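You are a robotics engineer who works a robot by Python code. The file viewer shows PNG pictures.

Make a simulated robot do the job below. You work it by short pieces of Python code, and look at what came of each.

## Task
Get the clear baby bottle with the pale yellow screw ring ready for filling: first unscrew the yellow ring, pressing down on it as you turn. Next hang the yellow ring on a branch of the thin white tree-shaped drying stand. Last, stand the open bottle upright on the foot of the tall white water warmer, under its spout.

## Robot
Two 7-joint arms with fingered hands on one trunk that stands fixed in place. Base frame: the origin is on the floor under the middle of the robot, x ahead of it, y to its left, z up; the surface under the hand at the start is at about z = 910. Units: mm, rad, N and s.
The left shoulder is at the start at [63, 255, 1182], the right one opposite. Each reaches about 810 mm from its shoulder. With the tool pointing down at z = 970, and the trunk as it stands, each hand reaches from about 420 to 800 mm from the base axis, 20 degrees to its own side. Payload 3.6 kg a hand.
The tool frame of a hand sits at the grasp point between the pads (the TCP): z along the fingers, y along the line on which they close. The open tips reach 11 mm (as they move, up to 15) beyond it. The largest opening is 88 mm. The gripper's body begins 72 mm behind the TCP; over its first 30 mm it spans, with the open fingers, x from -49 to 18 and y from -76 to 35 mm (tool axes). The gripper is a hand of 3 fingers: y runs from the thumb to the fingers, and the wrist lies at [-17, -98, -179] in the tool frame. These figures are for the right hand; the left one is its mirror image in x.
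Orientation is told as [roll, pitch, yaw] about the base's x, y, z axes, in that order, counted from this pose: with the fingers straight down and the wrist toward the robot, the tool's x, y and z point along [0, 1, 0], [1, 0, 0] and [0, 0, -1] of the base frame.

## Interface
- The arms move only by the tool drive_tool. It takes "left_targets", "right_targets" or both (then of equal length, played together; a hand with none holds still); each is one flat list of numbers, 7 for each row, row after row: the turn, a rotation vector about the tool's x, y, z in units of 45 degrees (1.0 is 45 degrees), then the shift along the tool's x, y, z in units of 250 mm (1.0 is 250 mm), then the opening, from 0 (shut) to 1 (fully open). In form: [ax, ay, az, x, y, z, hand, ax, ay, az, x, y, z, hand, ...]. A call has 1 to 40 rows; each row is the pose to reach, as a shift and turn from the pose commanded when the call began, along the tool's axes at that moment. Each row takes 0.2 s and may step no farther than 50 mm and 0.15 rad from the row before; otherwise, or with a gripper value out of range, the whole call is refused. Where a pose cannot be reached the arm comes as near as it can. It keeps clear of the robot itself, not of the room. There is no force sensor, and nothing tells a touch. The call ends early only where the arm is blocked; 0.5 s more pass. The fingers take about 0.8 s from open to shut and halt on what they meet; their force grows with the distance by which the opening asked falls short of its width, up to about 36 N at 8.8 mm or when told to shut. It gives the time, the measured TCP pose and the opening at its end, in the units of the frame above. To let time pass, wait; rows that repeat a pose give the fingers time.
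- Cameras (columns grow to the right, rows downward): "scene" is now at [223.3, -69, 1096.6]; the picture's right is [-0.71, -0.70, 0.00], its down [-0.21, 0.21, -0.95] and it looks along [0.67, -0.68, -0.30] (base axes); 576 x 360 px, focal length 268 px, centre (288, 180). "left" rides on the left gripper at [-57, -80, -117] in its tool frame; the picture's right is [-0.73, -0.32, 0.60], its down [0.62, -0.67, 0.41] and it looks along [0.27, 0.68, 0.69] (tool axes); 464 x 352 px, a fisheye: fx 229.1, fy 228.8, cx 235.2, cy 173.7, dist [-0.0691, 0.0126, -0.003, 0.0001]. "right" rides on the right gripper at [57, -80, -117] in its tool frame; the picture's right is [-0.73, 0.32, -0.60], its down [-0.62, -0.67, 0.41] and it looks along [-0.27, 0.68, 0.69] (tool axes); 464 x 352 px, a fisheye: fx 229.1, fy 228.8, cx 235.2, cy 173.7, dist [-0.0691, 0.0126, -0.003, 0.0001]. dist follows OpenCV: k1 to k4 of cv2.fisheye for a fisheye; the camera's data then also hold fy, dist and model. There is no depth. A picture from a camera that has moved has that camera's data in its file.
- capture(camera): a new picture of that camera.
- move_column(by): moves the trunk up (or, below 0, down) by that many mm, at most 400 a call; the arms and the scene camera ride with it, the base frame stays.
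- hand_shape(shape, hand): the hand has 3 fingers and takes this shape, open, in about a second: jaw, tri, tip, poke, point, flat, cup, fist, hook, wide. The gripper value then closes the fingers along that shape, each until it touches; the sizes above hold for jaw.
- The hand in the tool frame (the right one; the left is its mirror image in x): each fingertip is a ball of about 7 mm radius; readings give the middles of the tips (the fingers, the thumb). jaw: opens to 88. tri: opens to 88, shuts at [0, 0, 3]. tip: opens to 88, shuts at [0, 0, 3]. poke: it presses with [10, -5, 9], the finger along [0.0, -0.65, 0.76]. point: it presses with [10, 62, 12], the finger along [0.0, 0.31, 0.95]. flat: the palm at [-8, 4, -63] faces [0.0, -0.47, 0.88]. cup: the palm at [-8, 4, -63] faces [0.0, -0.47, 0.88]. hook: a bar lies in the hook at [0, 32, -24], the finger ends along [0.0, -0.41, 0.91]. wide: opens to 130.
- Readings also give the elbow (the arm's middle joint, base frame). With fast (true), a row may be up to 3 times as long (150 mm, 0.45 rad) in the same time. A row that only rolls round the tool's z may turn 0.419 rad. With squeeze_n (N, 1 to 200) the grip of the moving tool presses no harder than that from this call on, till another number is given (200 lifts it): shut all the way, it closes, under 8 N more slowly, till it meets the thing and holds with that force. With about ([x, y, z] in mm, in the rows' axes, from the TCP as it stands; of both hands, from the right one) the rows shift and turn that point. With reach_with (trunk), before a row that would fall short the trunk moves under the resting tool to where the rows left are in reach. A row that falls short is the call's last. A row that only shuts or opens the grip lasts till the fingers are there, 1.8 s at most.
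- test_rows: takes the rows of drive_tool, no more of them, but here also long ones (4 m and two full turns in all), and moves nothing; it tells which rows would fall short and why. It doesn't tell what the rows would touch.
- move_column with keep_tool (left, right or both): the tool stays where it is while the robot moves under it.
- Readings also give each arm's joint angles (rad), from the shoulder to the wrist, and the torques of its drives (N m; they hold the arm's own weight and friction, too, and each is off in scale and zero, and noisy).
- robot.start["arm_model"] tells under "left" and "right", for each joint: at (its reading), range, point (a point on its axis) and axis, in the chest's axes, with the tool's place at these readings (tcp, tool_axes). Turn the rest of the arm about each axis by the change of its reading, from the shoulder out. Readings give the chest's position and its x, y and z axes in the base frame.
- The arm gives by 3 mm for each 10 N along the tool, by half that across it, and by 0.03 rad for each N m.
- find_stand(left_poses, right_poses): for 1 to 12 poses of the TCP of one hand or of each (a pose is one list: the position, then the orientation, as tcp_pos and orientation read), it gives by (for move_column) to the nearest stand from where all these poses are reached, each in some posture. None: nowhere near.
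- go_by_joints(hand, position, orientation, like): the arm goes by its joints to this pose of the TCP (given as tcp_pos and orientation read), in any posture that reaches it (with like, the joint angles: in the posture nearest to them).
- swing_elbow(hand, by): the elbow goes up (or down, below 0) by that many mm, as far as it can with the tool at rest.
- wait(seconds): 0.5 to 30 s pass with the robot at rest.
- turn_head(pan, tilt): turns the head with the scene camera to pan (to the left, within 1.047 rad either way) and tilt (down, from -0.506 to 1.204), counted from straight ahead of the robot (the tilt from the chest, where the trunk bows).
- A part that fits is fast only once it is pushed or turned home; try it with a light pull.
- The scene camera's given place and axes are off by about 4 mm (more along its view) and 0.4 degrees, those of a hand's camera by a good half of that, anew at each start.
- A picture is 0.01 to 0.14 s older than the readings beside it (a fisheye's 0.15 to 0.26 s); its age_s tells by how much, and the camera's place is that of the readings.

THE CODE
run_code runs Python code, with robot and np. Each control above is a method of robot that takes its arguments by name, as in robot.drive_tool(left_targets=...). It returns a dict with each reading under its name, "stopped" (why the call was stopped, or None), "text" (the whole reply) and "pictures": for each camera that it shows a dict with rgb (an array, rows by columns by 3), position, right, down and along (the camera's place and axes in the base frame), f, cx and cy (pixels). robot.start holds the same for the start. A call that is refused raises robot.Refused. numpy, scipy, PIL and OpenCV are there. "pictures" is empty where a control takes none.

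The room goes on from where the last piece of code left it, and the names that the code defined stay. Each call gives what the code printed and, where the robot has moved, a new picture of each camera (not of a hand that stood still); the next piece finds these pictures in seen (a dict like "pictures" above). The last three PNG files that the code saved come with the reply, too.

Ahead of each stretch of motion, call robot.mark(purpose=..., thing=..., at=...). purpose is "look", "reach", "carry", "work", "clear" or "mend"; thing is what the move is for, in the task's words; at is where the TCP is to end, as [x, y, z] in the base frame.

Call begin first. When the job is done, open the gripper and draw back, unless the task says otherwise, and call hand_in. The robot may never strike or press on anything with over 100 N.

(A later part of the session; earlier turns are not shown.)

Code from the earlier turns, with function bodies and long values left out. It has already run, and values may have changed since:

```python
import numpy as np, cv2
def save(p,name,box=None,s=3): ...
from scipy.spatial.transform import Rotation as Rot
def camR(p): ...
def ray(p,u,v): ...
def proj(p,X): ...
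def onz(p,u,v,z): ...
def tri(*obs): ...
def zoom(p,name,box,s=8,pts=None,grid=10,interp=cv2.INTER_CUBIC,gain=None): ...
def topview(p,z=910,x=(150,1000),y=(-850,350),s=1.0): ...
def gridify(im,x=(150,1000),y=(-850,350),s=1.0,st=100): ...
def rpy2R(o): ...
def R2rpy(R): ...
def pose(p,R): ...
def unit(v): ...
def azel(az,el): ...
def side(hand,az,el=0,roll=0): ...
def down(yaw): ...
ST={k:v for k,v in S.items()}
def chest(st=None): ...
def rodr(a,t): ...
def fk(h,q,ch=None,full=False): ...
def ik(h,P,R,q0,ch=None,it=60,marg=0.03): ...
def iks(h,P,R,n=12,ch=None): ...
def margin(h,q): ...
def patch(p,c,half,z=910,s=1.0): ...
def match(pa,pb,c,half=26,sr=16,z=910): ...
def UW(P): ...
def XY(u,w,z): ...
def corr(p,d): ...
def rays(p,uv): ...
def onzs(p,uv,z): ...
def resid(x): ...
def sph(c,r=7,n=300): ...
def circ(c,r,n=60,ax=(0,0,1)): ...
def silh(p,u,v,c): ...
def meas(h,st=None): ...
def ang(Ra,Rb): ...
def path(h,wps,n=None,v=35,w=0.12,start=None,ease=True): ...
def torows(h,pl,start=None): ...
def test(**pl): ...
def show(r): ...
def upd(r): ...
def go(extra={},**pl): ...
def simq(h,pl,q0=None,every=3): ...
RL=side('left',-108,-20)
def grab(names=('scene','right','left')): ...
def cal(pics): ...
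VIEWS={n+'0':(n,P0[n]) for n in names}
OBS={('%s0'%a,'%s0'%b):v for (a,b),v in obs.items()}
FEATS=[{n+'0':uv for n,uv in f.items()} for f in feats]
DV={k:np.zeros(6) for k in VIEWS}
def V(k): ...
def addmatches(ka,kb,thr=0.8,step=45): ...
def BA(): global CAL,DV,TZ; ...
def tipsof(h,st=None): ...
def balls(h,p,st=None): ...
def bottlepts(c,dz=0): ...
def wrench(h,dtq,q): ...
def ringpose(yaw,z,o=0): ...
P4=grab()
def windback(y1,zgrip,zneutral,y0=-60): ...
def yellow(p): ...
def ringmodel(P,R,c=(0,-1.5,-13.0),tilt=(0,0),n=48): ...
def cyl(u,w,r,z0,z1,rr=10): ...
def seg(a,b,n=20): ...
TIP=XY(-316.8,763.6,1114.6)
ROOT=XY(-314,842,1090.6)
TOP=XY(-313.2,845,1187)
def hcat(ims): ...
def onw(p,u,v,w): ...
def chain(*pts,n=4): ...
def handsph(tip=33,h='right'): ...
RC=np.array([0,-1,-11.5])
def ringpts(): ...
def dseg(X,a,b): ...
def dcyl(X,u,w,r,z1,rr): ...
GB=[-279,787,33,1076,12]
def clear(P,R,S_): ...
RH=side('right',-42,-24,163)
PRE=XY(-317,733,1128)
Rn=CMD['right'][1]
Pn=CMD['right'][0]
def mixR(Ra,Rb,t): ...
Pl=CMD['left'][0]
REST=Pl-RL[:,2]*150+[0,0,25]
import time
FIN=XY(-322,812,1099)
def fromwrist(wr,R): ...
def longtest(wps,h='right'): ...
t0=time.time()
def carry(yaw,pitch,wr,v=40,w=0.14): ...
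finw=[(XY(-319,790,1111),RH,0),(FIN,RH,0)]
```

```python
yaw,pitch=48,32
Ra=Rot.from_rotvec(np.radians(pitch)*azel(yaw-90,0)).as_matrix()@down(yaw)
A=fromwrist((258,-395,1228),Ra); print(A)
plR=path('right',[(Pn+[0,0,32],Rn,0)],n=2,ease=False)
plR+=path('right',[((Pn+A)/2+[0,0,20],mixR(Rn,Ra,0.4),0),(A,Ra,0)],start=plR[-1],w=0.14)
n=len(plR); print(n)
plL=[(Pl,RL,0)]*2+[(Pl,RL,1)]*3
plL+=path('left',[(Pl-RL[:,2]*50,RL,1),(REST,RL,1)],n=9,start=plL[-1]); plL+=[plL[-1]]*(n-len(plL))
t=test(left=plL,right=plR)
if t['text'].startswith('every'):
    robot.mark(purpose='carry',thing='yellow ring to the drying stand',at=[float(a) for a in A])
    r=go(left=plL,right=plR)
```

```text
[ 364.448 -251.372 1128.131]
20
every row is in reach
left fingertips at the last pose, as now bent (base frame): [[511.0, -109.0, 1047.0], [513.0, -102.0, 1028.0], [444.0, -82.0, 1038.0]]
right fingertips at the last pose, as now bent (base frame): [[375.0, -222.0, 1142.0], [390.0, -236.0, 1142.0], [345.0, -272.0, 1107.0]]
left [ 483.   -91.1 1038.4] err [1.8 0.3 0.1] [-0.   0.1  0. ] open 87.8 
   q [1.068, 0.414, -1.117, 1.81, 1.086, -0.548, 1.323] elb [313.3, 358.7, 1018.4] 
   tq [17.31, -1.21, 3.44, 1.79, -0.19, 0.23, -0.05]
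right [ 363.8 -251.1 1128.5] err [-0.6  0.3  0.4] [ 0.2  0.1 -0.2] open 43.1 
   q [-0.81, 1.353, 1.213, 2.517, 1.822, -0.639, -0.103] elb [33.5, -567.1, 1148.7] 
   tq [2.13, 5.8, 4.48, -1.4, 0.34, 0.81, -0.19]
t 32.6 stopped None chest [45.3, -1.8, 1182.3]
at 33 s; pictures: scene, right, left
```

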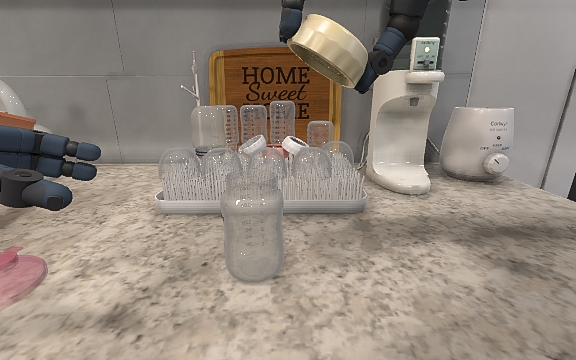

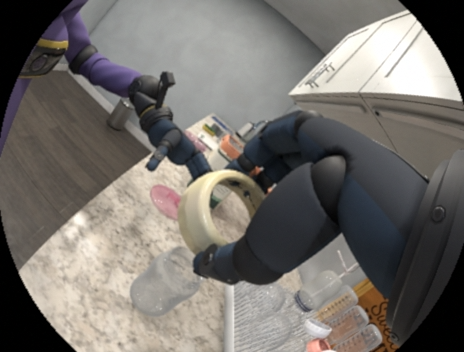

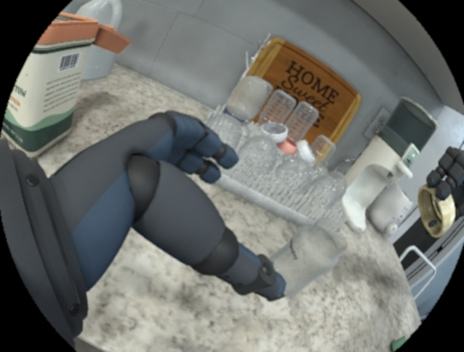

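```python
P9=dict(seen); ST9=dict(ST)
def wristpath(Pa,Ra_,Pb,Rb,mids):
    wa=Pa+Ra_@[-17,-98,-179]; wb=Pb+Rb@[-17,-98,-179]; out=[]
    for tp,tr,off in mids:
        R=mixR(Ra_,Rb,tr); out.append((fromwrist(wa+(wb-wa)*tp+np.array(off),R),R,0))
    return out+[(Pb,Rb,0)]
for off in ((0,0,0),(0,20,-30),(0,0,30),(0,40,0)):
    wps=wristpath(A,Ra,PRE,RH,[(0.35,0.4,off),(0.75,0.9,np.array(off)/2)])
    pl=path('right',wps,v=38); print(off,len(pl),[UW(w_[0]).round() for w_ in wps],longtest(pl+finw)[:150])
# self-motion preview
q=np.array(ST['right_joint angles']); Pq,Rq=fk('right',q)
for i in range(14):
    p,r_,pts,axs=fk('right',q,full=True); J=np.vstack([np.cross(axs,p-pts).T/300,axs.T]); nv=np.linalg.svd(J)[2][-1]
    if nv[0]<0 and i<6: nv=-nv
    if i>=6 and nv@nvp<0: nv=-nv
    nvp=nv; print(q.round(2),pts[3].round()); q,_=ik('right',Pq,Rq,q+0.15*nv,marg=-0.02)
```

```text
(0, 0, 0) 15 [array([-162.,  545., 1096.]), array([-246.,  685., 1114.]), array([-317.,  733., 1128.])] every row is in reach
(0, 20, -30) 15 [array([-176.,  531., 1066.]), array([-253.,  678., 1099.]), array([-317.,  733., 1128.])] every row is in reach
(0, 0, 30) 15 [array([-162.,  545., 1126.]), array([-246.,  685., 1129.]), array([-317.,  733., 1128.])] every row is in reach
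(0, 40, 0) 15 [array([-190.,  517., 1096.]), array([-260.,  671., 1114.]), array([-317.,  733., 1128.])] every row is in reach
[-0.81  1.35  1.21  2.52  1.82 -0.64 -0.1 ] [  36. -565. 1149.]
[-0.7   1.34  1.12  2.52  1.81 -0.67 -0.09] [  38. -564. 1141.]
[-0.59  1.33  1.02  2.52  1.79 -0.7  -0.08] [  41. -563. 1133.]
[-0.48  1.31  0.93  2.52  1.78 -0.73 -0.07] [  44. -562. 1124.]
[-0.37  1.29  0.84  2.52  1.76 -0.77 -0.06] [  48. -560. 1113.]
[-0.26  1.25  0.76  2.52  1.74 -0.82 -0.05] [  53. -557. 1101.]
[-0.16  1.22  0.68  2.52  1.72 -0.87 -0.03] [  59. -553. 1087.]
[-0.06  1.17  0.61  2.52  1.7  -0.94 -0.02] [  67. -548. 1071.]
[ 0.04  1.1   0.56  2.52  1.67 -1.02 -0.01] [  77. -540. 1054.]
[ 0.13  1.03  0.52  2.52  1.65 -1.1  -0.  ] [  89. -530. 1035.]
[ 0.2   0.96  0.49  2.52  1.63 -1.19  0.  ] [ 103. -518. 1016.]
[ 0.28  0.88  0.47  2.52  1.6  -1.29  0.01] [ 118. -503.  998.]
[ 0.34  0.79  0.47  2.52  1.58 -1.4   0.01] [ 135. -486.  982.]
[ 0.4   0.7   0.47  2.52  1.56 -1.5   0.01] [ 152. -466.  969.]
at 33 s; pictures: scene
```

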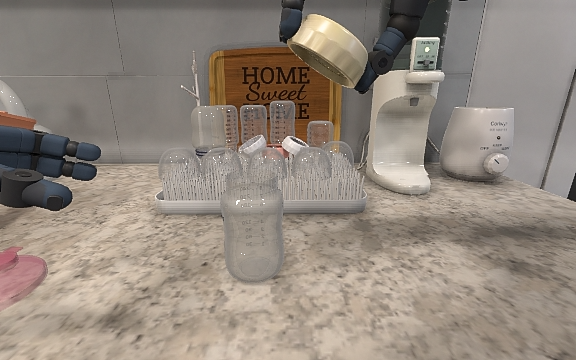

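```python
wps=wristpath(A,Ra,PRE,RH,[(0.35,0.4,(0,15,30)),(0.75,0.9,(0,25,18))])
pl=path('right',wps,v=36)
for p,R,o in pl:
    X=p+handsph()[:,:3]@R.T; Y=p+ringpts()[:,:3]@R.T
    print(UW(p).round(),'lowest hand',(X[:,2]-handsph()[:,3]).min().round(),'ring',Y[:,2].min().round(),min(clear(p,R,handsph()).values()),min(clear(p,R,ringpts()).values()))
t=longtest(pl+finw); print(t)
if t.startswith('every'):
    robot.mark(purpose='carry',thing='yellow ring to the branch of the drying stand',at=[float(a) for a in PRE])
    r=go(right=pl); print(r['right_fingertips'])
```

```text
[ -86.  441. 1128.] lowest hand 1101.0 ring 1101.0 343.2 335.7
[ -97.  453. 1127.] lowest hand 1101.0 ring 1101.0 328.8 320.5
[-113.  470. 1127.] lowest hand 1102.0 ring 1101.0 307.4 298.0
[-135.  493. 1126.] lowest hand 1104.0 ring 1101.0 279.4 268.9
[-155.  516. 1126.] lowest hand 1106.0 ring 1100.0 252.3 240.8
[-176.  538. 1126.] lowest hand 1109.0 ring 1099.0 226.0 214.0
[-194.  561. 1127.] lowest hand 1112.0 ring 1099.0 200.9 189.2
[-209.  585. 1128.] lowest hand 1114.0 ring 1099.0 176.6 166.1
[-224.  609. 1130.] lowest hand 1113.0 ring 1099.0 152.7 144.5
[-240.  634. 1131.] lowest hand 1111.0 ring 1100.0 126.3 121.4
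[-258.  661. 1132.] lowest hand 1109.0 ring 1100.0 96.6 92.6
[-280.  688. 1132.] lowest hand 1107.0 ring 1099.0 66.5 62.6
[-298.  710. 1130.] lowest hand 1105.0 ring 1097.0 46.6 41.6
[-311.  725. 1129.] lowest hand 1103.0 ring 1096.0 38.4 33.0
[-317.  733. 1128.] lowest hand 1102.0 ring 1095.0 35.4 31.0
every row is in reach
left [ 482.5  -92.8 1038.1] err [ 1.3 -1.4 -0.2] [-0.1  0.   0. ] open 87.8 
   q [1.07, 0.415, -1.112, 1.82, 1.075, -0.557, 1.333] elb [310.5, 355.0, 1019.4] 
   tq [18.08, -0.98, 2.43, 1.67, -0.01, 0.25, -0.11]
right [ 742.3 -292.8 1126.5] err [-0.2  1.4 -1.5] [ 0.  -0.   0.1] open 42.4 
   q [-1.068, 2.552, 1.11, 1.312, 1.011, -0.702, -0.394] elb [320.4, -407.0, 1269.9] 
   tq [14.96, 2.27, 5.22, -2.97, -0.17, 0.51, -0.2]
t 36.2 stopped None chest [47.3, -0.4, 1179.8]
[[9.7, 31.9, 3.3], [-10.2, 31.6, 2.6], [-0.7, -34.0, 1.6]]
at 36 s; pictures: scene, right
```

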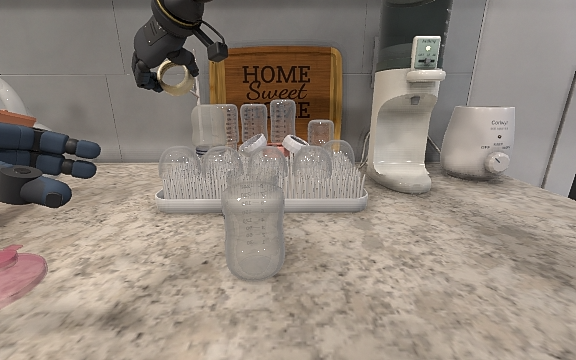

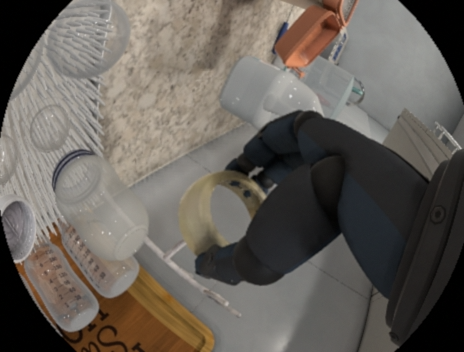

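```python
P10=grab(); C10=cal(P10); ST10=dict(ST)
fin=path('right',[(XY(-318,765,1118),RH,0),(XY(-319,790,1111),RH,0),(FIN,RH,0)],v=20)
test(right=fin)
print(robot.find_stand(right_poses=[pose(FIN,RH),pose(PRE,RH)])['text'])
Pm,Rm=meas('right')
G=[cyl(-279,787,33,1000,1076,12),cyl(-260,868,29,1000,1077,6),seg(TIP,ROOT),seg(ROOT,TOP),np.vstack(ringmodel(Pm,Rm,RC))]
zoom(C10['right'],'a.png',(20,140,280,340),5,pts=G)
zoom(C10['right'],'b.png',(120,200,260,330),9)
zoom(C10['scene'],'c.png',(125,30,245,160),8,pts=G)
```

```text
right hand would fall short: row 3, 4, 5, 6, 7 (row 3: joint 1, 2 at its end (1 is at the shoulder); short by 6.0 mm and 0.0 rad; another posture of the arm reaches the last pose; with reach_with the robot looks for a place from which the rows are in reach)
right fingertips at the last pose, as now bent (base frame): [[816.0, -321.0, 1080.0], [825.0, -322.0, 1097.0], [783.0, -374.0, 1107.0]]
by: -100.0
at 36 s; pictures: scene, a.png, b.png, c.png
```

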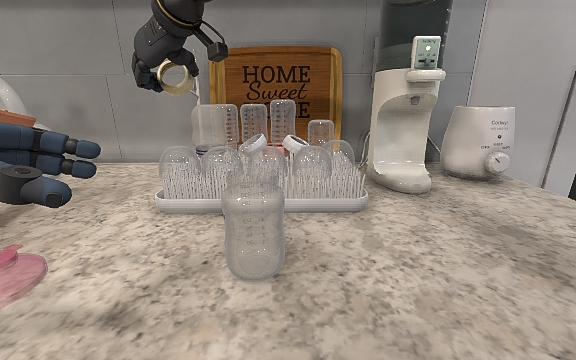

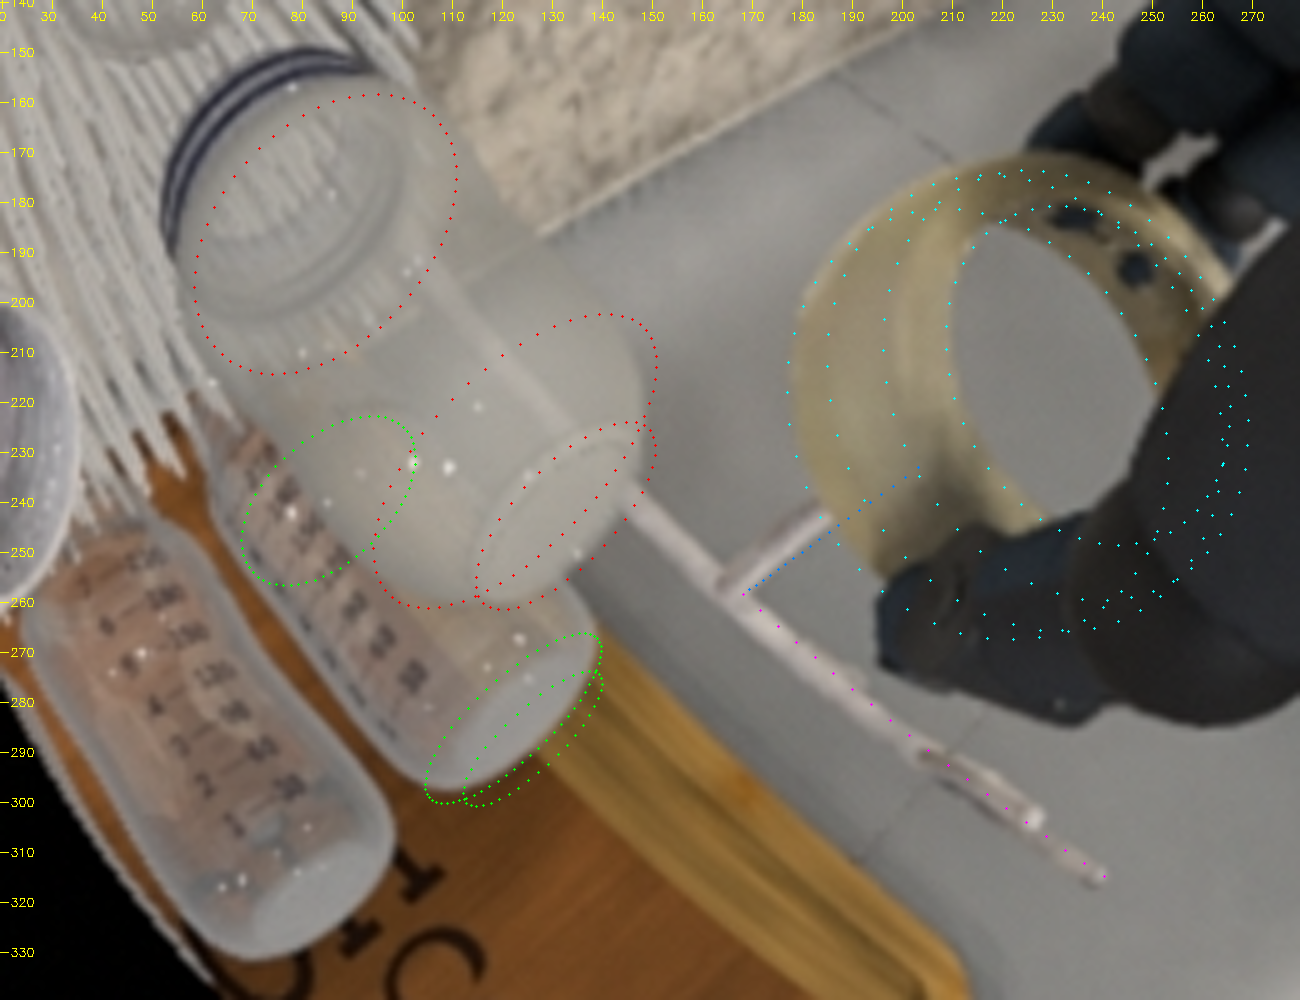

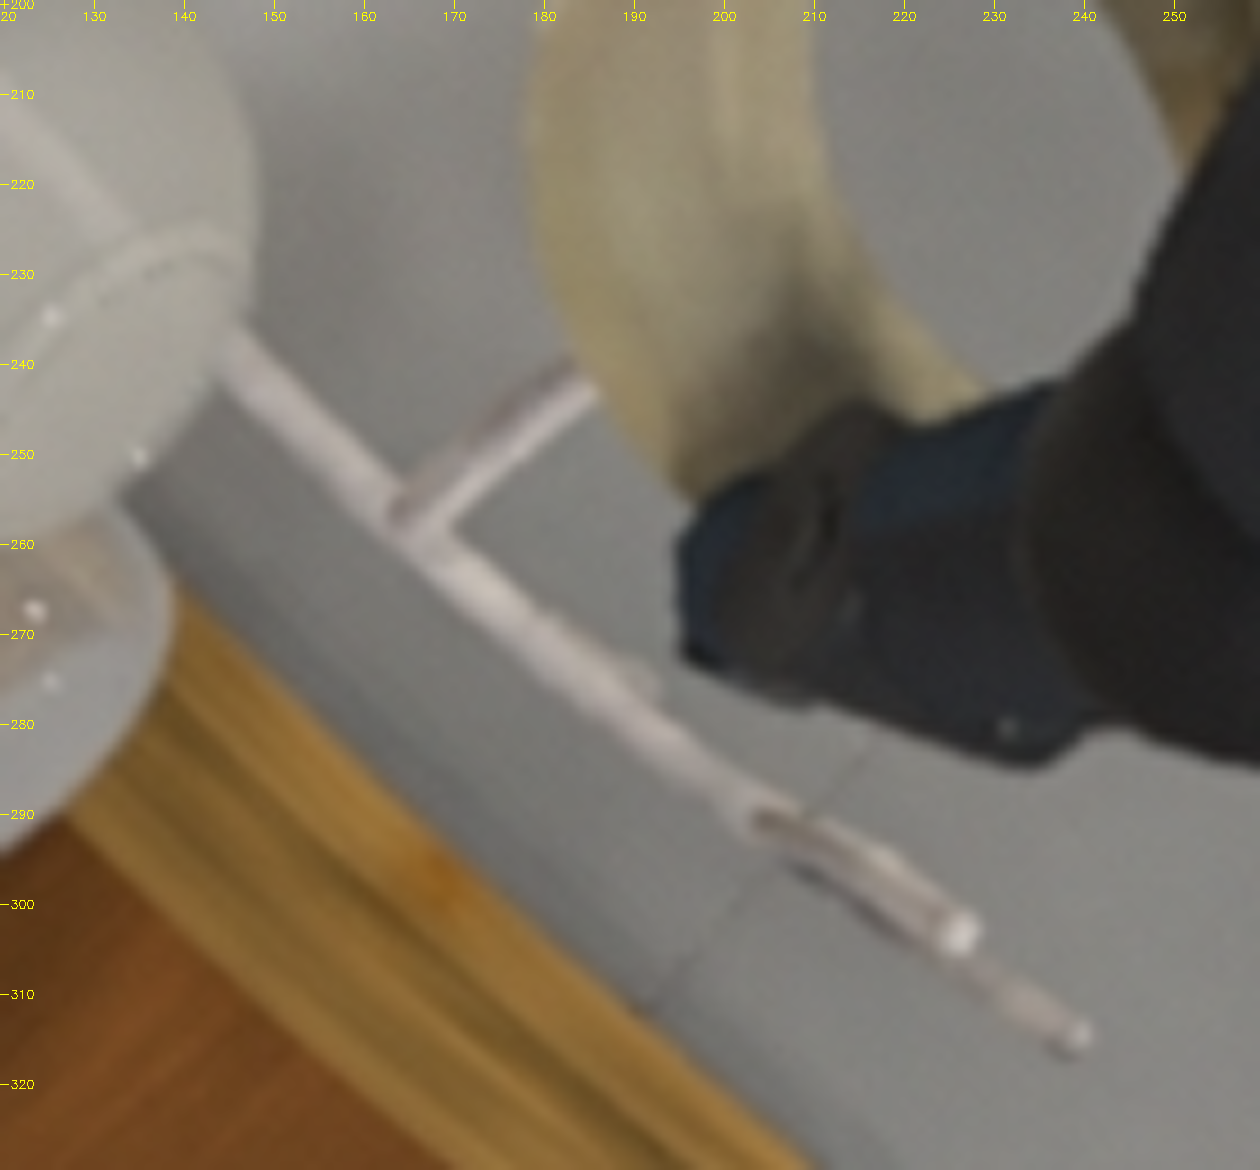

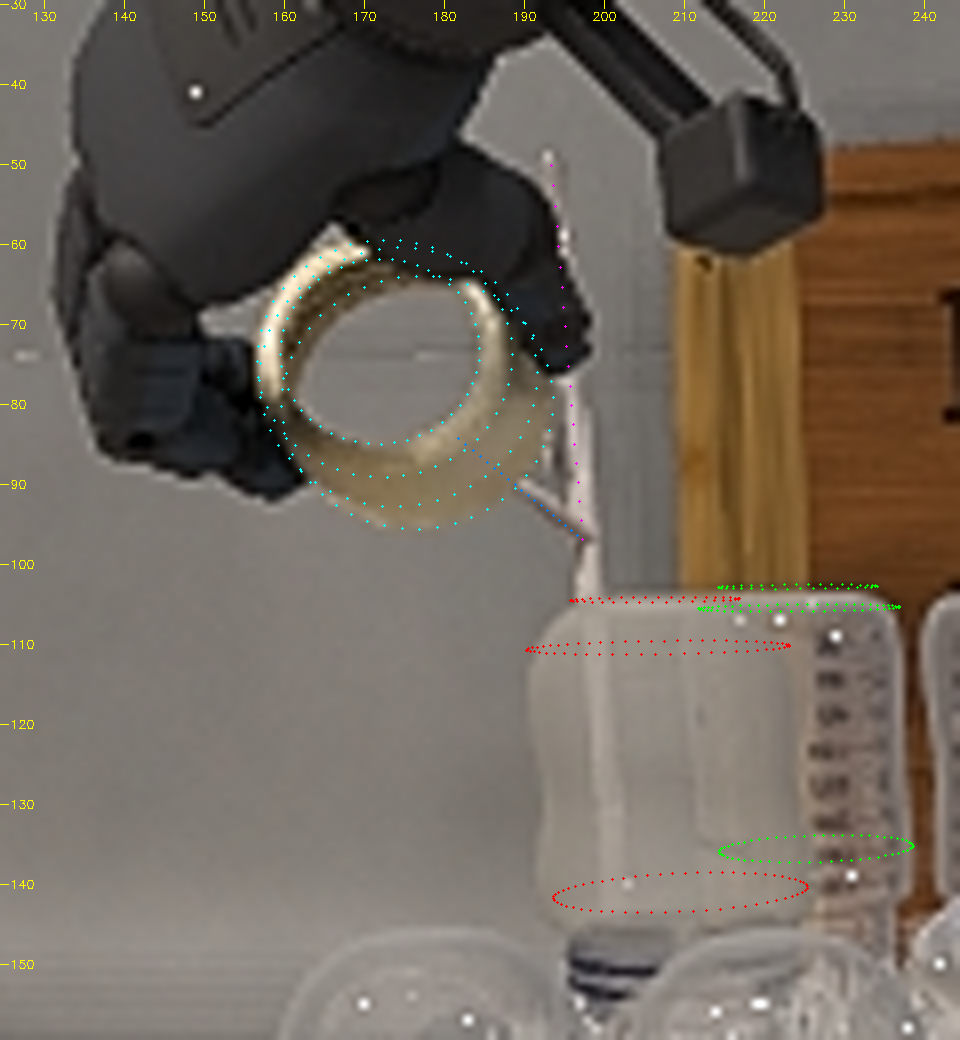

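```python
VIEWS['right10']=('right',P10['right']); DV['right10']=np.zeros(6)
VIEWS['right4']=('right',P4['right']); DV['right4']=np.zeros(6)
FEATS[0]['right4']=(388.5,112.2); FEATS[1]['right10']=(165.3,257.3); FEATS[1]['right4']=(390,134); FEATS[2]['right10']=(239.3,314.6); FEATS[2]['right4']=(423.7,113.3)
FEATS[1]['right0']=(247,59); FEATS[1]['scene0']=(197.3,99.2)
FEATS.append(dict(scene0=(191,66),right0=(261.5,37),left1=(244,12),right10=(226,303.3)))
addmatches('right4','scene0');addmatches('right4','left0');addmatches('right10','left0');addmatches('right10','scene0')
BA()
def ft(i): return tri(*[(V(n),*uv) for n,uv in FEATS[i].items()])[0]
TIP,ROOT,TOP=ft(0),ft(1),ft(2)
G=[cyl(-279,786,32.5,1000,1075,12),cyl(-260,864,29,1000,1075,6),seg(TIP,ROOT),seg(ROOT,TOP)]
zoom(V('right10'),'a.png',(20,140,280,340),5,pts=G)
```

```text
right4 scene0 12 [ 2.285 -5.517]
right4 left0 16 [ 2.669 -5.56 ]
right10 left0 18 [6.272 1.351]
right10 scene0 11 [6.168 1.334]
rms 0.6425543568284393 TZ 910.8808480108962
scene [-0.899 -1.019  3.028 -0.2   -0.161  0.188]
right [ 0.55   2.066  6.395 -0.336  0.122  0.23 ]
left [ 1.546  3.189  2.925 -0.015 -0.178  0.106]
scene0 [-0.024 -0.012  0.065 -0.005 -0.007  0.017] [ 2.947 -1.672  0.056]
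right0 [-0.201 -0.318 -0.691  0.045 -0.134 -0.029] [ 2.801 -2.862 -4.435]
left0 [-0.086  0.099  1.266  0.016 -0.019  0.098] [ 0.173  2.103 -5.104]
scene1 [-0.072 -0.095  0.038 -0.02  -0.014  0.007] [ 2.981 -1.637  0.145]
right1 [ 0.553 -0.12   0.456  0.033 -0.172 -0.101] [-1.528 -5.119 -4.837]
left1 [ 0.31   0.222 -0.548 -0.02  -0.02  -0.062] [-2.251 -2.868 -2.726]
right10 [0.019 0.198 0.679 0.005 0.161 0.011] [ 7.411 -0.743  0.107]
right4 [-0.225  0.551 -0.035 -0.321  0.275  0.882] [ 3.445 -2.78  -5.273]
[ 761.992 -316.002 1113.905] [-315.363  762.257 1113.905] [0.422 0.162 0.148 0.129 0.488]
[ 816.176 -374.336 1088.56 ] [-312.428  841.819 1088.56 ] [0.668 0.489 0.93  0.513 0.855]
[ 817.116 -376.257 1186.305] [-311.734  843.842 1186.305] [1.124 0.544 2.085 0.389 0.733]
[ 416.811 -607.828 1172.452] [ 135.07   724.53  1172.452] [0.009 0.009]
[ 436.923 -225.459 1026.743] [-149.527  468.375 1026.743] [0.176 0.723 0.496 0.361 0.789]
[ 811.273 -364.918 1159.85 ] [-315.62   831.693 1159.85 ] [3.433 3.016 5.467 8.832]
at 36 s; pictures: a.png
```

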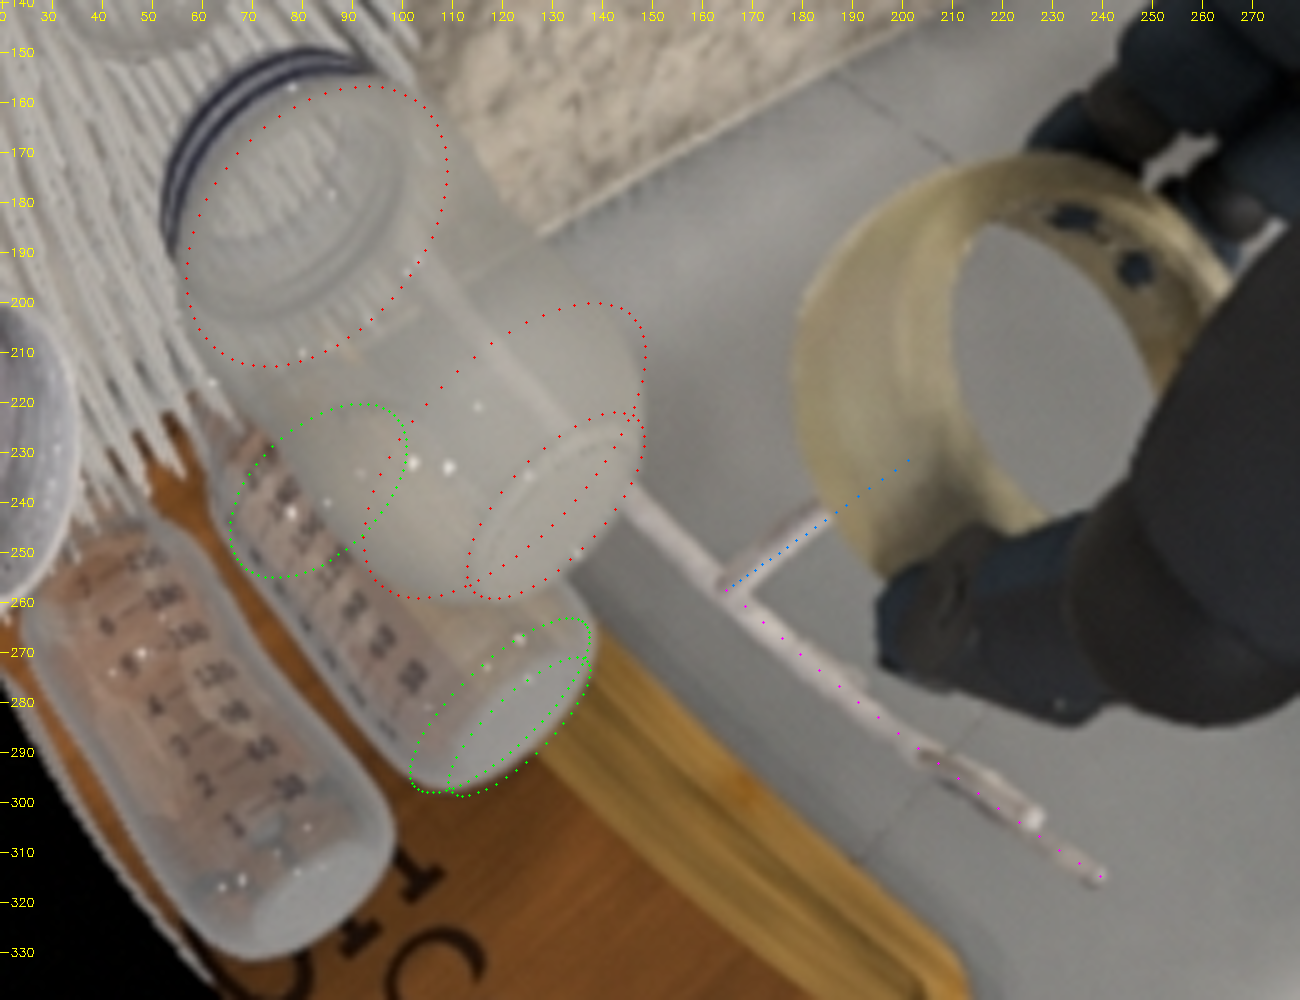

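```python
FEATS.pop()
for f in FEATS: f.pop('right4',None)
for k in [k for k in OBS if 'right4' in k]: OBS.pop(k)
VIEWS.pop('right4'); DV.pop('right4')
BA(); TIP,ROOT,TOP=ft(0),ft(1),ft(2)
print('short branch',UW(tri((V('right0'),261.5,37),(V('right10'),226,303.3))[0]),tri((V('right0'),261.5,37),(V('right10'),226,303.3))[1], UW(tri((V('right0'),261.5,37),(V('scene0'),193,59.5),(V('right10'),226,303.3))[0]))
GB[:]=[-279,786,32.5,1075,12]
RH2=side('right',-43,-19,163)
for u,w,z in ((-317,733,1128),(-318,765,1119),(-319,790,1111),(-322,808,1103),(-324,815,1097),(-326,817,1092)):
    P=XY(u,w,z); wr=P+RH2@[-17,-98,-179]
    print('  ',(u,w,z),'ring',clear(P,RH2,ringpts()),'hand',clear(P,RH2,handsph()),'reach',np.linalg.norm(wr-[63,-255,1180]).round())
print(clear(P,RH2,handsph(48)))
FIN=XY(-324,815,1097)
for wr in ((258,-395,1228),(265,-410,1228),(275,-420,1215),(270,-430,1228)):
    A2=fromwrist(wr,RH2)
    back=path('right',[(A2,RH2,0)],v=42); q=simq('right',back,every=100)
    fw=path('right',[(PRE,RH2,0)],v=42,start=back[-1])
    print(wr,A2.round(),UW(A2).round(),len(back),longtest(back+fw+[(XY(-319,790,1111),RH2,0),(FIN,RH2,0)])[:140])
```

```text
rms 0.3390380986844047 TZ 910.4154437559141
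scene [-0.556 -0.671  2.848 -0.195 -0.157  0.182]
right [ 0.817  2.207  6.321 -0.283  0.033  0.147]
left [ 1.553  3.581  2.974 -0.006 -0.159  0.087]
scene0 [-0.004  0.007  0.062 -0.004 -0.007  0.017] [ 2.489 -1.724 -0.24 ]
right0 [-0.256 -0.112 -0.851 -0.019 -0.04   0.024] [ 2.481 -3.173 -4.291]
left0 [-0.057  0.113  1.21   0.024 -0.008  0.081] [-0.114  2.328 -5.287]
scene1 [-0.057 -0.08   0.037 -0.02  -0.014  0.007] [ 2.528 -1.688 -0.148]
right1 [ 0.374  0.021  0.733 -0.011 -0.077 -0.025] [-1.796 -5.248 -5.038]
left1 [ 0.278  0.221 -0.525 -0.026 -0.027 -0.053] [-2.472 -2.89  -3.058]
right10 [ 0.022  0.38   0.475 -0.022  0.183  0.035] [ 7.246 -0.872  0.567]
[ 762.018 -316.248 1113.815] [-315.207  762.449 1113.815] [0.334 0.104 0.273 0.139]
[ 816.786 -374.83  1088.091] [-312.51   842.6   1088.091] [0.664 0.373 0.873 0.842]
[ 817.189 -376.603 1186.121] [-311.541  844.139 1186.121] [1.134 0.685 2.074 0.352]
[ 416.702 -608.642 1172.373] [ 135.722  725.027 1172.373] [0.097 0.097]
[ 436.686 -225.658 1026.408] [-149.219  468.348 1026.408] [0.172 0.746 0.511 0.372 0.761]
short branch [-303.057  816.921 1165.337] [0.055 0.055] [-303.352  816.684 1165.966]
   (-317, 733, 1128) ring {'branch': 27.5, 'trunk': 66.9, 'green': 37.3, 'grad': 108.4} hand {'branch': 35.1, 'trunk': 82.8, 'green': 59.1, 'grad': 112.9} reach 508.0
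   (-318, 765, 1119) ring {'branch': 14.4, 'trunk': 38.3, 'green': 15.8, 'grad': 76.6} hand {'branch': 24.0, 'trunk': 58.6, 'green': 43.9, 'grad': 82.1} reach 531.0
   (-319, 790, 1111) ring {'branch': 11.9, 'trunk': 23.8, 'green': 6.9, 'grad': 52.2} hand {'branch': 22.5, 'trunk': 43.0, 'green': 36.5, 'grad': 58.8} reach 550.0
   (-322, 808, 1103) ring {'branch': 11.0, 'trunk': 11.0, 'green': 5.6, 'grad': 35.6} hand {'branch': 16.3, 'trunk': 26.3, 'green': 30.4, 'grad': 42.3} reach 565.0
   (-324, 815, 1097) ring {'branch': 9.8, 'trunk': 4.0, 'green': 5.0, 'grad': 28.9} hand {'branch': 9.9, 'trunk': 19.7, 'green': 26.1, 'grad': 34.5} reach 571.0
   (-326, 817, 1092) ring {'branch': 7.1, 'trunk': 2.3, 'green': 4.0, 'grad': 26.7} hand {'branch': 5.1, 'trunk': 16.8, 'green': 21.7, 'grad': 30.6} reach 574.0
{'branch': 6.4, 'trunk': 27.1, 'green': 24.8, 'grad': 28.0}
0 [ 733. -299. 1128.] [-1.06  2.52  1.11  1.35  1.   -0.71 -0.38] 0.0 elb [ 317. -413. 1271.] wr [ 565. -267. 1241.]
10 [ 432. -436. 1127.] [-0.65  1.34  1.08  2.48  0.89 -1.09 -0.71] 0.014 elb [  42. -563. 1137.] wr [ 261. -398. 1229.]
(258, -395, 1228) [ 432. -436. 1127.] [   3.  613. 1127.] 11 right hand would fall short: row 23, 24 (row 23: joint 1, 2 at its end (1 is at the shoulder); short by 32.0 mm and 0.0 rad; another posture
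0 [ 733. -299. 1128.] [-1.06  2.52  1.11  1.35  1.   -0.7  -0.38] 0.0 elb [ 317. -413. 1271.] wr [ 565. -267. 1241.]
10 [ 439. -451. 1127.] [-0.68  1.33  1.1   2.45  0.9  -1.06 -0.75] 0.0 elb [  37. -562. 1134.] wr [ 265. -410. 1228.]
(265, -410, 1228) [ 439. -451. 1127.] [   8.  629. 1127.] 11 right hand would fall short: row 23, 24 (row 23: joint 1, 2 at its end (1 is at the shoulder); short by 32.0 mm and 0.0 rad; another posture
0 [ 733. -299. 1128.] [-1.06  2.52  1.11  1.34  1.   -0.7  -0.38] 0.0 elb [ 317. -413. 1270.] wr [ 566. -268. 1241.]
10 [ 449. -461. 1114.] [-0.72  1.33  1.08  2.4   0.86 -0.99 -0.76] 0.0 elb [  36. -562. 1135.] wr [ 275. -420. 1215.]
(275, -420, 1215) [ 449. -461. 1114.] [   8.  643. 1114.] 11 right hand would fall short: row 23, 24 (row 23: joint 1, 2 at its end (1 is at the shoulder); short by 32.0 mm and 0.0 rad; another posture
0 [ 733. -300. 1128.] [-1.06  2.52  1.11  1.34  1.   -0.7  -0.39] 0.0 elb [ 317. -413. 1271.] wr [ 566. -268. 1241.]
10 [ 444. -471. 1127.] [-0.68  1.3   1.11  2.39  0.94 -1.02 -0.84] 0.0 elb [  32. -561. 1129.] wr [ 270. -430. 1228.]
(270, -430, 1228) [ 444. -471. 1127.] [  19.  646. 1127.] 11 right hand would fall short: row 23, 24 (row 23: joint 1, 2 at its end (1 is at the shoulder); short by 32.0 mm and 0.0 rad; another posture
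at 36 s; pictures: scene
```

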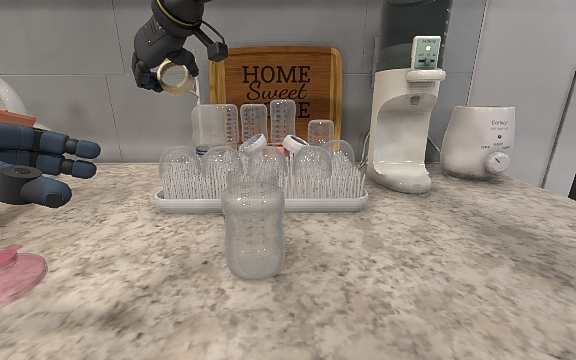

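```python
A2=fromwrist((268,-410,1226),RH2)
back=path('right',[(A2,RH2,0)],v=42)
print(longtest(back))
robot.mark(purpose='mend',thing='yellow ring: draw back to lower the elbow, as the branch was out of reach',at=[float(a) for a in A2])
r=go(right=back)
if r['right_joint angles'][1]<1.5:
    r=robot.swing_elbow(hand='right',by=-90); upd(r); show(r); print(r['text'][:200])
```

```text
every row is in reach
left [ 481.4  -92.6 1038.4] err [ 0.2 -1.2  0.1] [-0.1  0.   0. ] open 87.8 
   q [1.073, 0.414, -1.112, 1.817, 1.08, -0.557, 1.332] elb [309.9, 358.3, 1020.5] 
   tq [16.44, -1.65, 3.51, 1.54, -0.14, 0.18, -0.06]
right [ 439.4 -450.5 1124.2] err [-2.2  0.  -1.1] [ 0.1  0.1 -0.1] open 42.5 
   q [-0.604, 1.312, 1.042, 2.461, 0.892, -1.082, -0.761] elb [38.5, -565.7, 1125.7] 
   tq [2.89, 8.67, 4.53, -1.42, -0.37, 0.51, -0.09]
t 38.9 stopped None chest [47.4, -1.3, 1179.2]
left [ 481.4  -92.4 1038. ] err [ 0.2 -1.  -0.3] [-0.   0.1  0. ] open 87.8 
   q [1.068, 0.415, -1.115, 1.81, 1.084, -0.548, 1.323] elb [312.4, 357.6, 1020.9] 
   tq [18.16, -1.14, 3.22, 1.79, -0.07, 0.17, -0.05]
right [ 439.6 -450.8 1124. ] err [-2.  -0.3 -1.3] [ 0.1  0.1 -0.1] open 42.7 
   q [0.072, 1.044, 0.56, 2.459, 0.869, -1.37, -1.019] elb [84.5, -529.8, 1038.6] 
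   tq [3.69, 10.21, 3.89, -0.25, -0.34, 0.59, -0.07]
t 40.5 stopped None chest [46.5, -1.4, 1182.6]
t: 40.5
left_tcp_pos: [481.4, -92.4, 1038.0]
left_orientation: [-1.223, 0.002, -0.314]
left_opening: 87.8
left_shape: jaw
left_fingertips: [[-10.3, 51.3, 3.5], [10.4, 51.9, 2.9], [-0.2, -51.0, 1.0]]
l
at 40 s; pictures: scene, right
```

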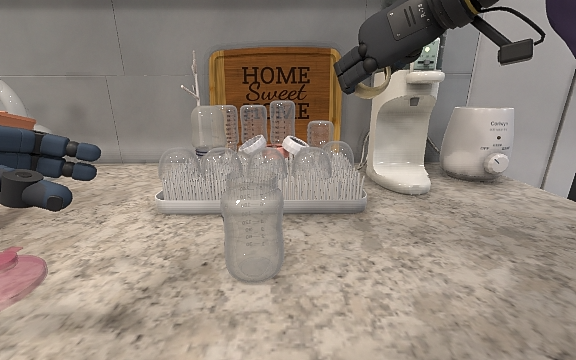

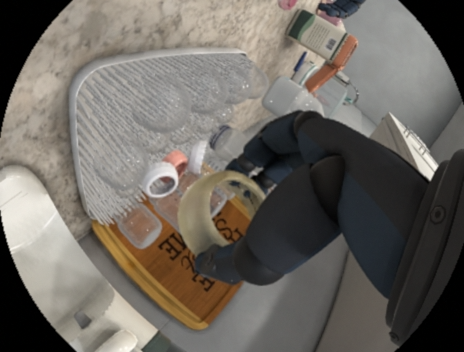

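```python
P11=dict(seen); ST11=dict(ST)
MID=XY(-317,772,1117)
fw=path('right',[(XY(-200,690,1132),RH2,0),(XY(-300,718,1131),RH2,0),(XY(-315,740,1126),RH2,0)],v=40,ease=True)
fw=fw[:-1]+[(XY(-315,741,1126),RH2,0),(XY(-316.5,757,1121.5),RH2,0),(XY(-317,767,1118.5),RH2,0),(MID,RH2,0)]
q=simq('right',fw,every=2)
for p,R,o in fw: print(UW(p).round(),min(clear(p,R,handsph()).values()),min(clear(p,R,ringpts()).values()))
t=longtest(fw+[(FIN,RH2,0)]); print(t)
if t.startswith('every') and q[0]>0.5 and q[1]<1.2:
    robot.mark(purpose='carry',thing='yellow ring onto the branch of the drying stand',at=[float(a) for a in MID])
    r=go(right=fw); print(r['right_fingertips'])
    P12=grab(); C12=cal(P12); Pm,Rm=meas('right')
    G=[cyl(-279,786,32.5,1000,1075,12),cyl(-260,864,29,1000,1075,6),seg(TIP,ROOT),seg(ROOT,TOP),np.vstack(ringmodel(Pm,Rm,RC))]
    zoom(C12['right'],'a.png',(60,140,300,340),5,pts=G); zoom(C12['scene'],'b.png',(125,30,245,160),8,pts=G[2:4])
```

```text
0 [ 451. -445. 1126.] [ 0.12  1.09  0.46  2.43  0.84 -1.34 -0.97] 0.0 elb [  90. -537. 1049.] wr [ 277. -405. 1226.]
2 [ 498. -419. 1129.] [ 0.52  1.24 -0.06  2.32  0.75 -1.25 -0.78] 0.0 elb [ 130. -549. 1099.] wr [ 325. -379. 1229.]
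4 [ 574. -377. 1131.] [ 0.96  0.96 -0.47  2.1   0.59 -1.35 -0.85] 0.0 elb [ 222. -503. 1076.] wr [ 400. -337. 1232.]
6 [ 649. -333. 1132.] [ 1.13  0.71 -0.61  1.81  0.46 -1.33 -0.92] 0.0 elb [ 287. -444. 1073.] wr [ 475. -293. 1232.]
8 [ 715. -296. 1131.] [ 1.26  0.51 -0.7   1.49  0.38 -1.23 -0.96] 0.0 elb [ 329. -389. 1087.] wr [ 541. -255. 1232.]
10 [ 747. -301. 1126.] [ 1.31  0.45 -0.71  1.31  0.38 -1.12 -1.02] 0.0 elb [ 340. -374. 1097.] wr [ 573. -261. 1226.]
12 [ 767. -318. 1118.] [ 1.33  0.44 -0.71  1.18  0.41 -1.03 -1.07] 0.0 elb [ 344. -369. 1103.] wr [ 593. -278. 1219.]
13 [ 770. -322. 1117.] [ 1.34  0.43 -0.71  1.15  0.42 -1.01 -1.09] 0.0 elb [ 344. -368. 1105.] wr [ 596. -281. 1217.]
[  -4.  634. 1126.] 250.2 256.7
[ -25.  640. 1127.] 230.8 236.6
[ -56.  649. 1129.] 201.8 207.0
[ -97.  661. 1130.] 164.4 168.5
[-139.  673. 1131.] 129.7 132.3
[-180.  684. 1132.] 98.1 99.7
[-223.  695. 1132.] 73.9 74.2
[-268.  702. 1132.] 52.1 51.7
[-296.  715. 1131.] 41.1 37.5
[-310.  730. 1129.] 33.0 28.2
[-315.  741. 1126.] 28.7 22.5
[-316.  757. 1122.] 23.1 16.7
[-317.  767. 1118.] 23.1 13.7
[-317.  772. 1117.] 23.2 12.5
every row is in reach
left [ 482.6  -92.  1037.4] err [ 1.4 -0.6 -0.9] [-0.2  0.1  0.1] open 87.8 
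   q [1.066, 0.415, -1.115, 1.813, 1.08, -0.55, 1.326] elb [311.6, 357.5, 1023.1] 
   tq [17.16, -1.31, 2.94, 2.0, -0.03, 0.24, -0.06]
right [ 768.8 -320.7 1116.2] err [-1.2  1.  -0.8] [ 0.1  0.1 -0.1] open 42.6 
   q [1.304, 0.415, -0.639, 1.19, 0.375, -1.051, -1.112] elb [342.3, -367.6, 1097.1] 
   tq [15.76, 2.37, 3.61, 2.69, -0.11, 0.73, -0.12]
t 43.7 stopped None chest [47.4, 0.3, 1181.9]
[[9.7, 31.9, 3.3], [-10.2, 31.6, 2.6], [0.3, -34.0, 1.8]]
at 44 s; pictures: scene, right, a.png, b.png
```

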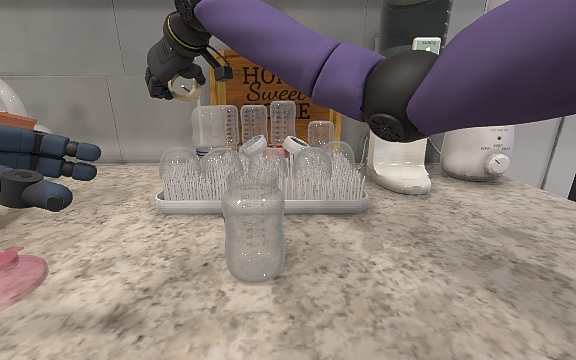

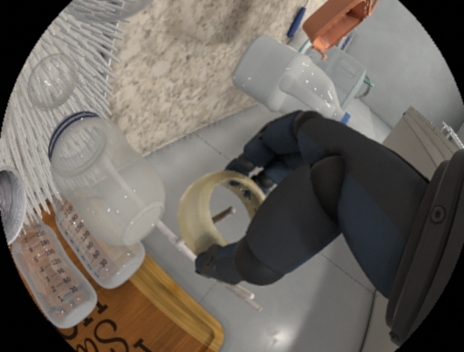

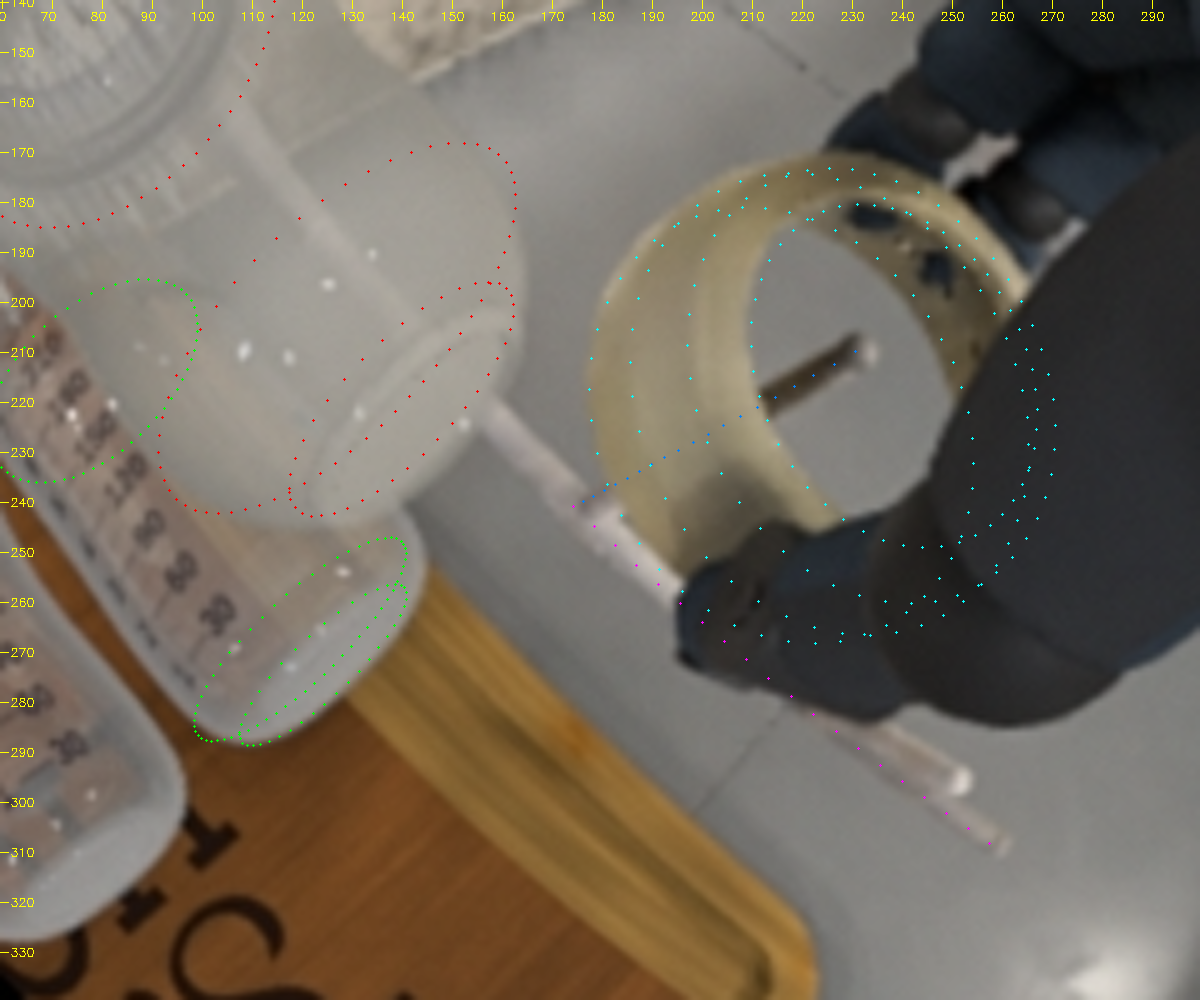

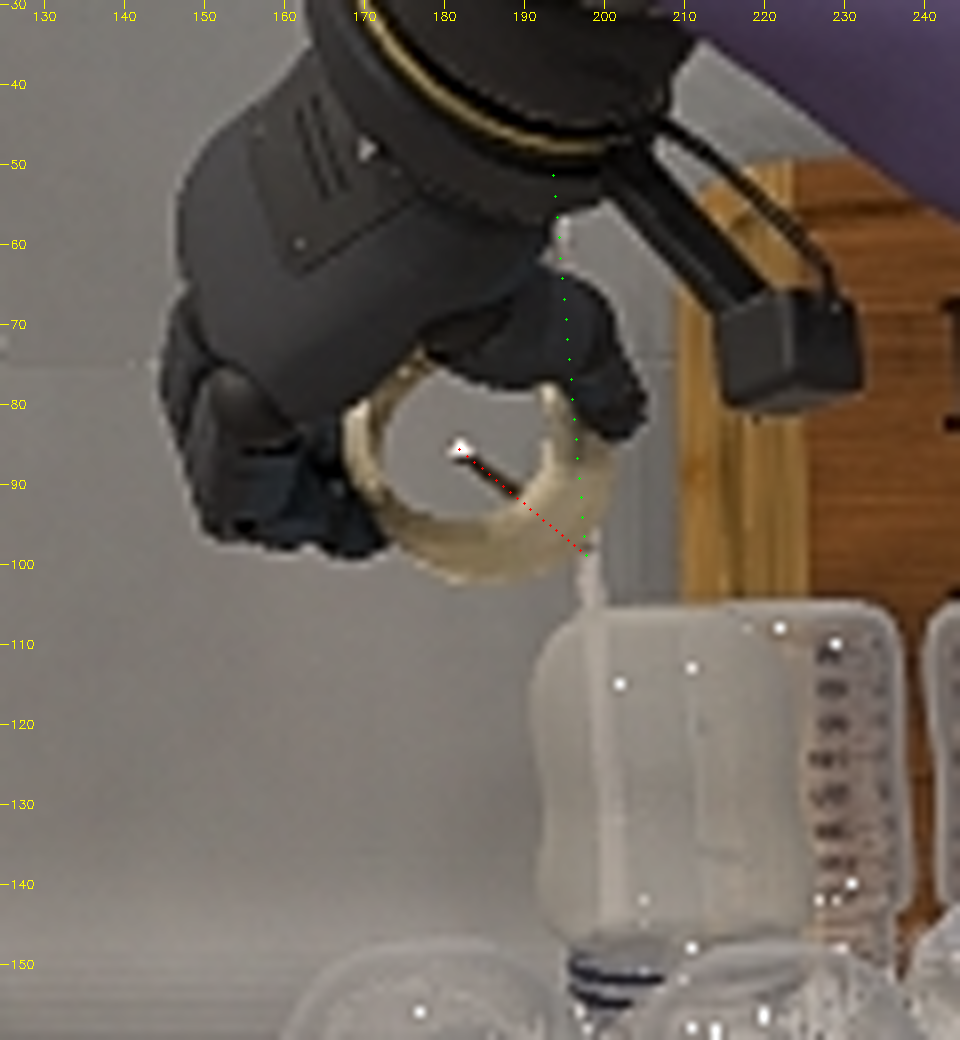

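```python
FIN=XY(-325,816.5,1095.5)
pl=[(XY(-317.5,779,1115),RH2,0),(XY(-319,791,1111),RH2,0),(XY(-321.5,804,1105),RH2,0),(XY(-324,813,1099),RH2,0),(FIN,RH2,0)]
robot.mark(purpose='carry',thing='yellow ring onto the branch of the drying stand',at=[float(a) for a in FIN])
r=go(right=pl)
P13=grab(); C13=cal(P13); Pm,Rm=meas('right'); print(UW(Pm),clear(Pm,Rm,ringpts()),clear(Pm,Rm,handsph()),clear(Pm,Rm,handsph(44)))
G=[cyl(-279,786,32.5,1000,1075,12),cyl(-260,864,29,1000,1075,6),seg(TIP,ROOT),seg(ROOT,TOP),np.vstack(ringmodel(Pm,Rm,RC))]
zoom(C13['right'],'a.png',(80,100,320,320),5,pts=G); zoom(C13['scene'],'b.png',(135,40,245,160),8,pts=G[2:4])
```

```text
left [ 482.6  -92.  1037.4] err [ 1.4 -0.6 -0.9] [-0.2  0.1  0.1] open 87.8 
   q [1.066, 0.415, -1.115, 1.813, 1.08, -0.55, 1.326] elb [311.6, 357.5, 1023.1] 
   tq [17.1, -0.69, 3.18, 1.89, -0.01, 0.2, 0.0]
right [ 806.  -346.3 1094.9] err [-1.2  1.2 -0.6] [ 0.1  0.1 -0.1] open 42.6 
   q [1.375, 0.356, -0.642, 0.878, 0.429, -0.852, -1.236] elb [353.0, -345.3, 1116.1] 
   tq [17.13, 2.19, 3.28, 3.02, -0.04, 0.7, -0.18]
t 45.8 stopped None chest [47.5, 0.2, 1181.9]
[-325.057  814.799 1094.9  ] {'branch': 8.6, 'trunk': 4.4, 'green': 4.1, 'grad': 28.8} {'branch': 8.0, 'trunk': 19.2, 'green': 24.0, 'grad': 33.6} {'branch': 8.9, 'trunk': 26.1, 'green': 26.5, 'grad': 31.6}
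at 46 s; pictures: scene, right, a.png, b.png
```

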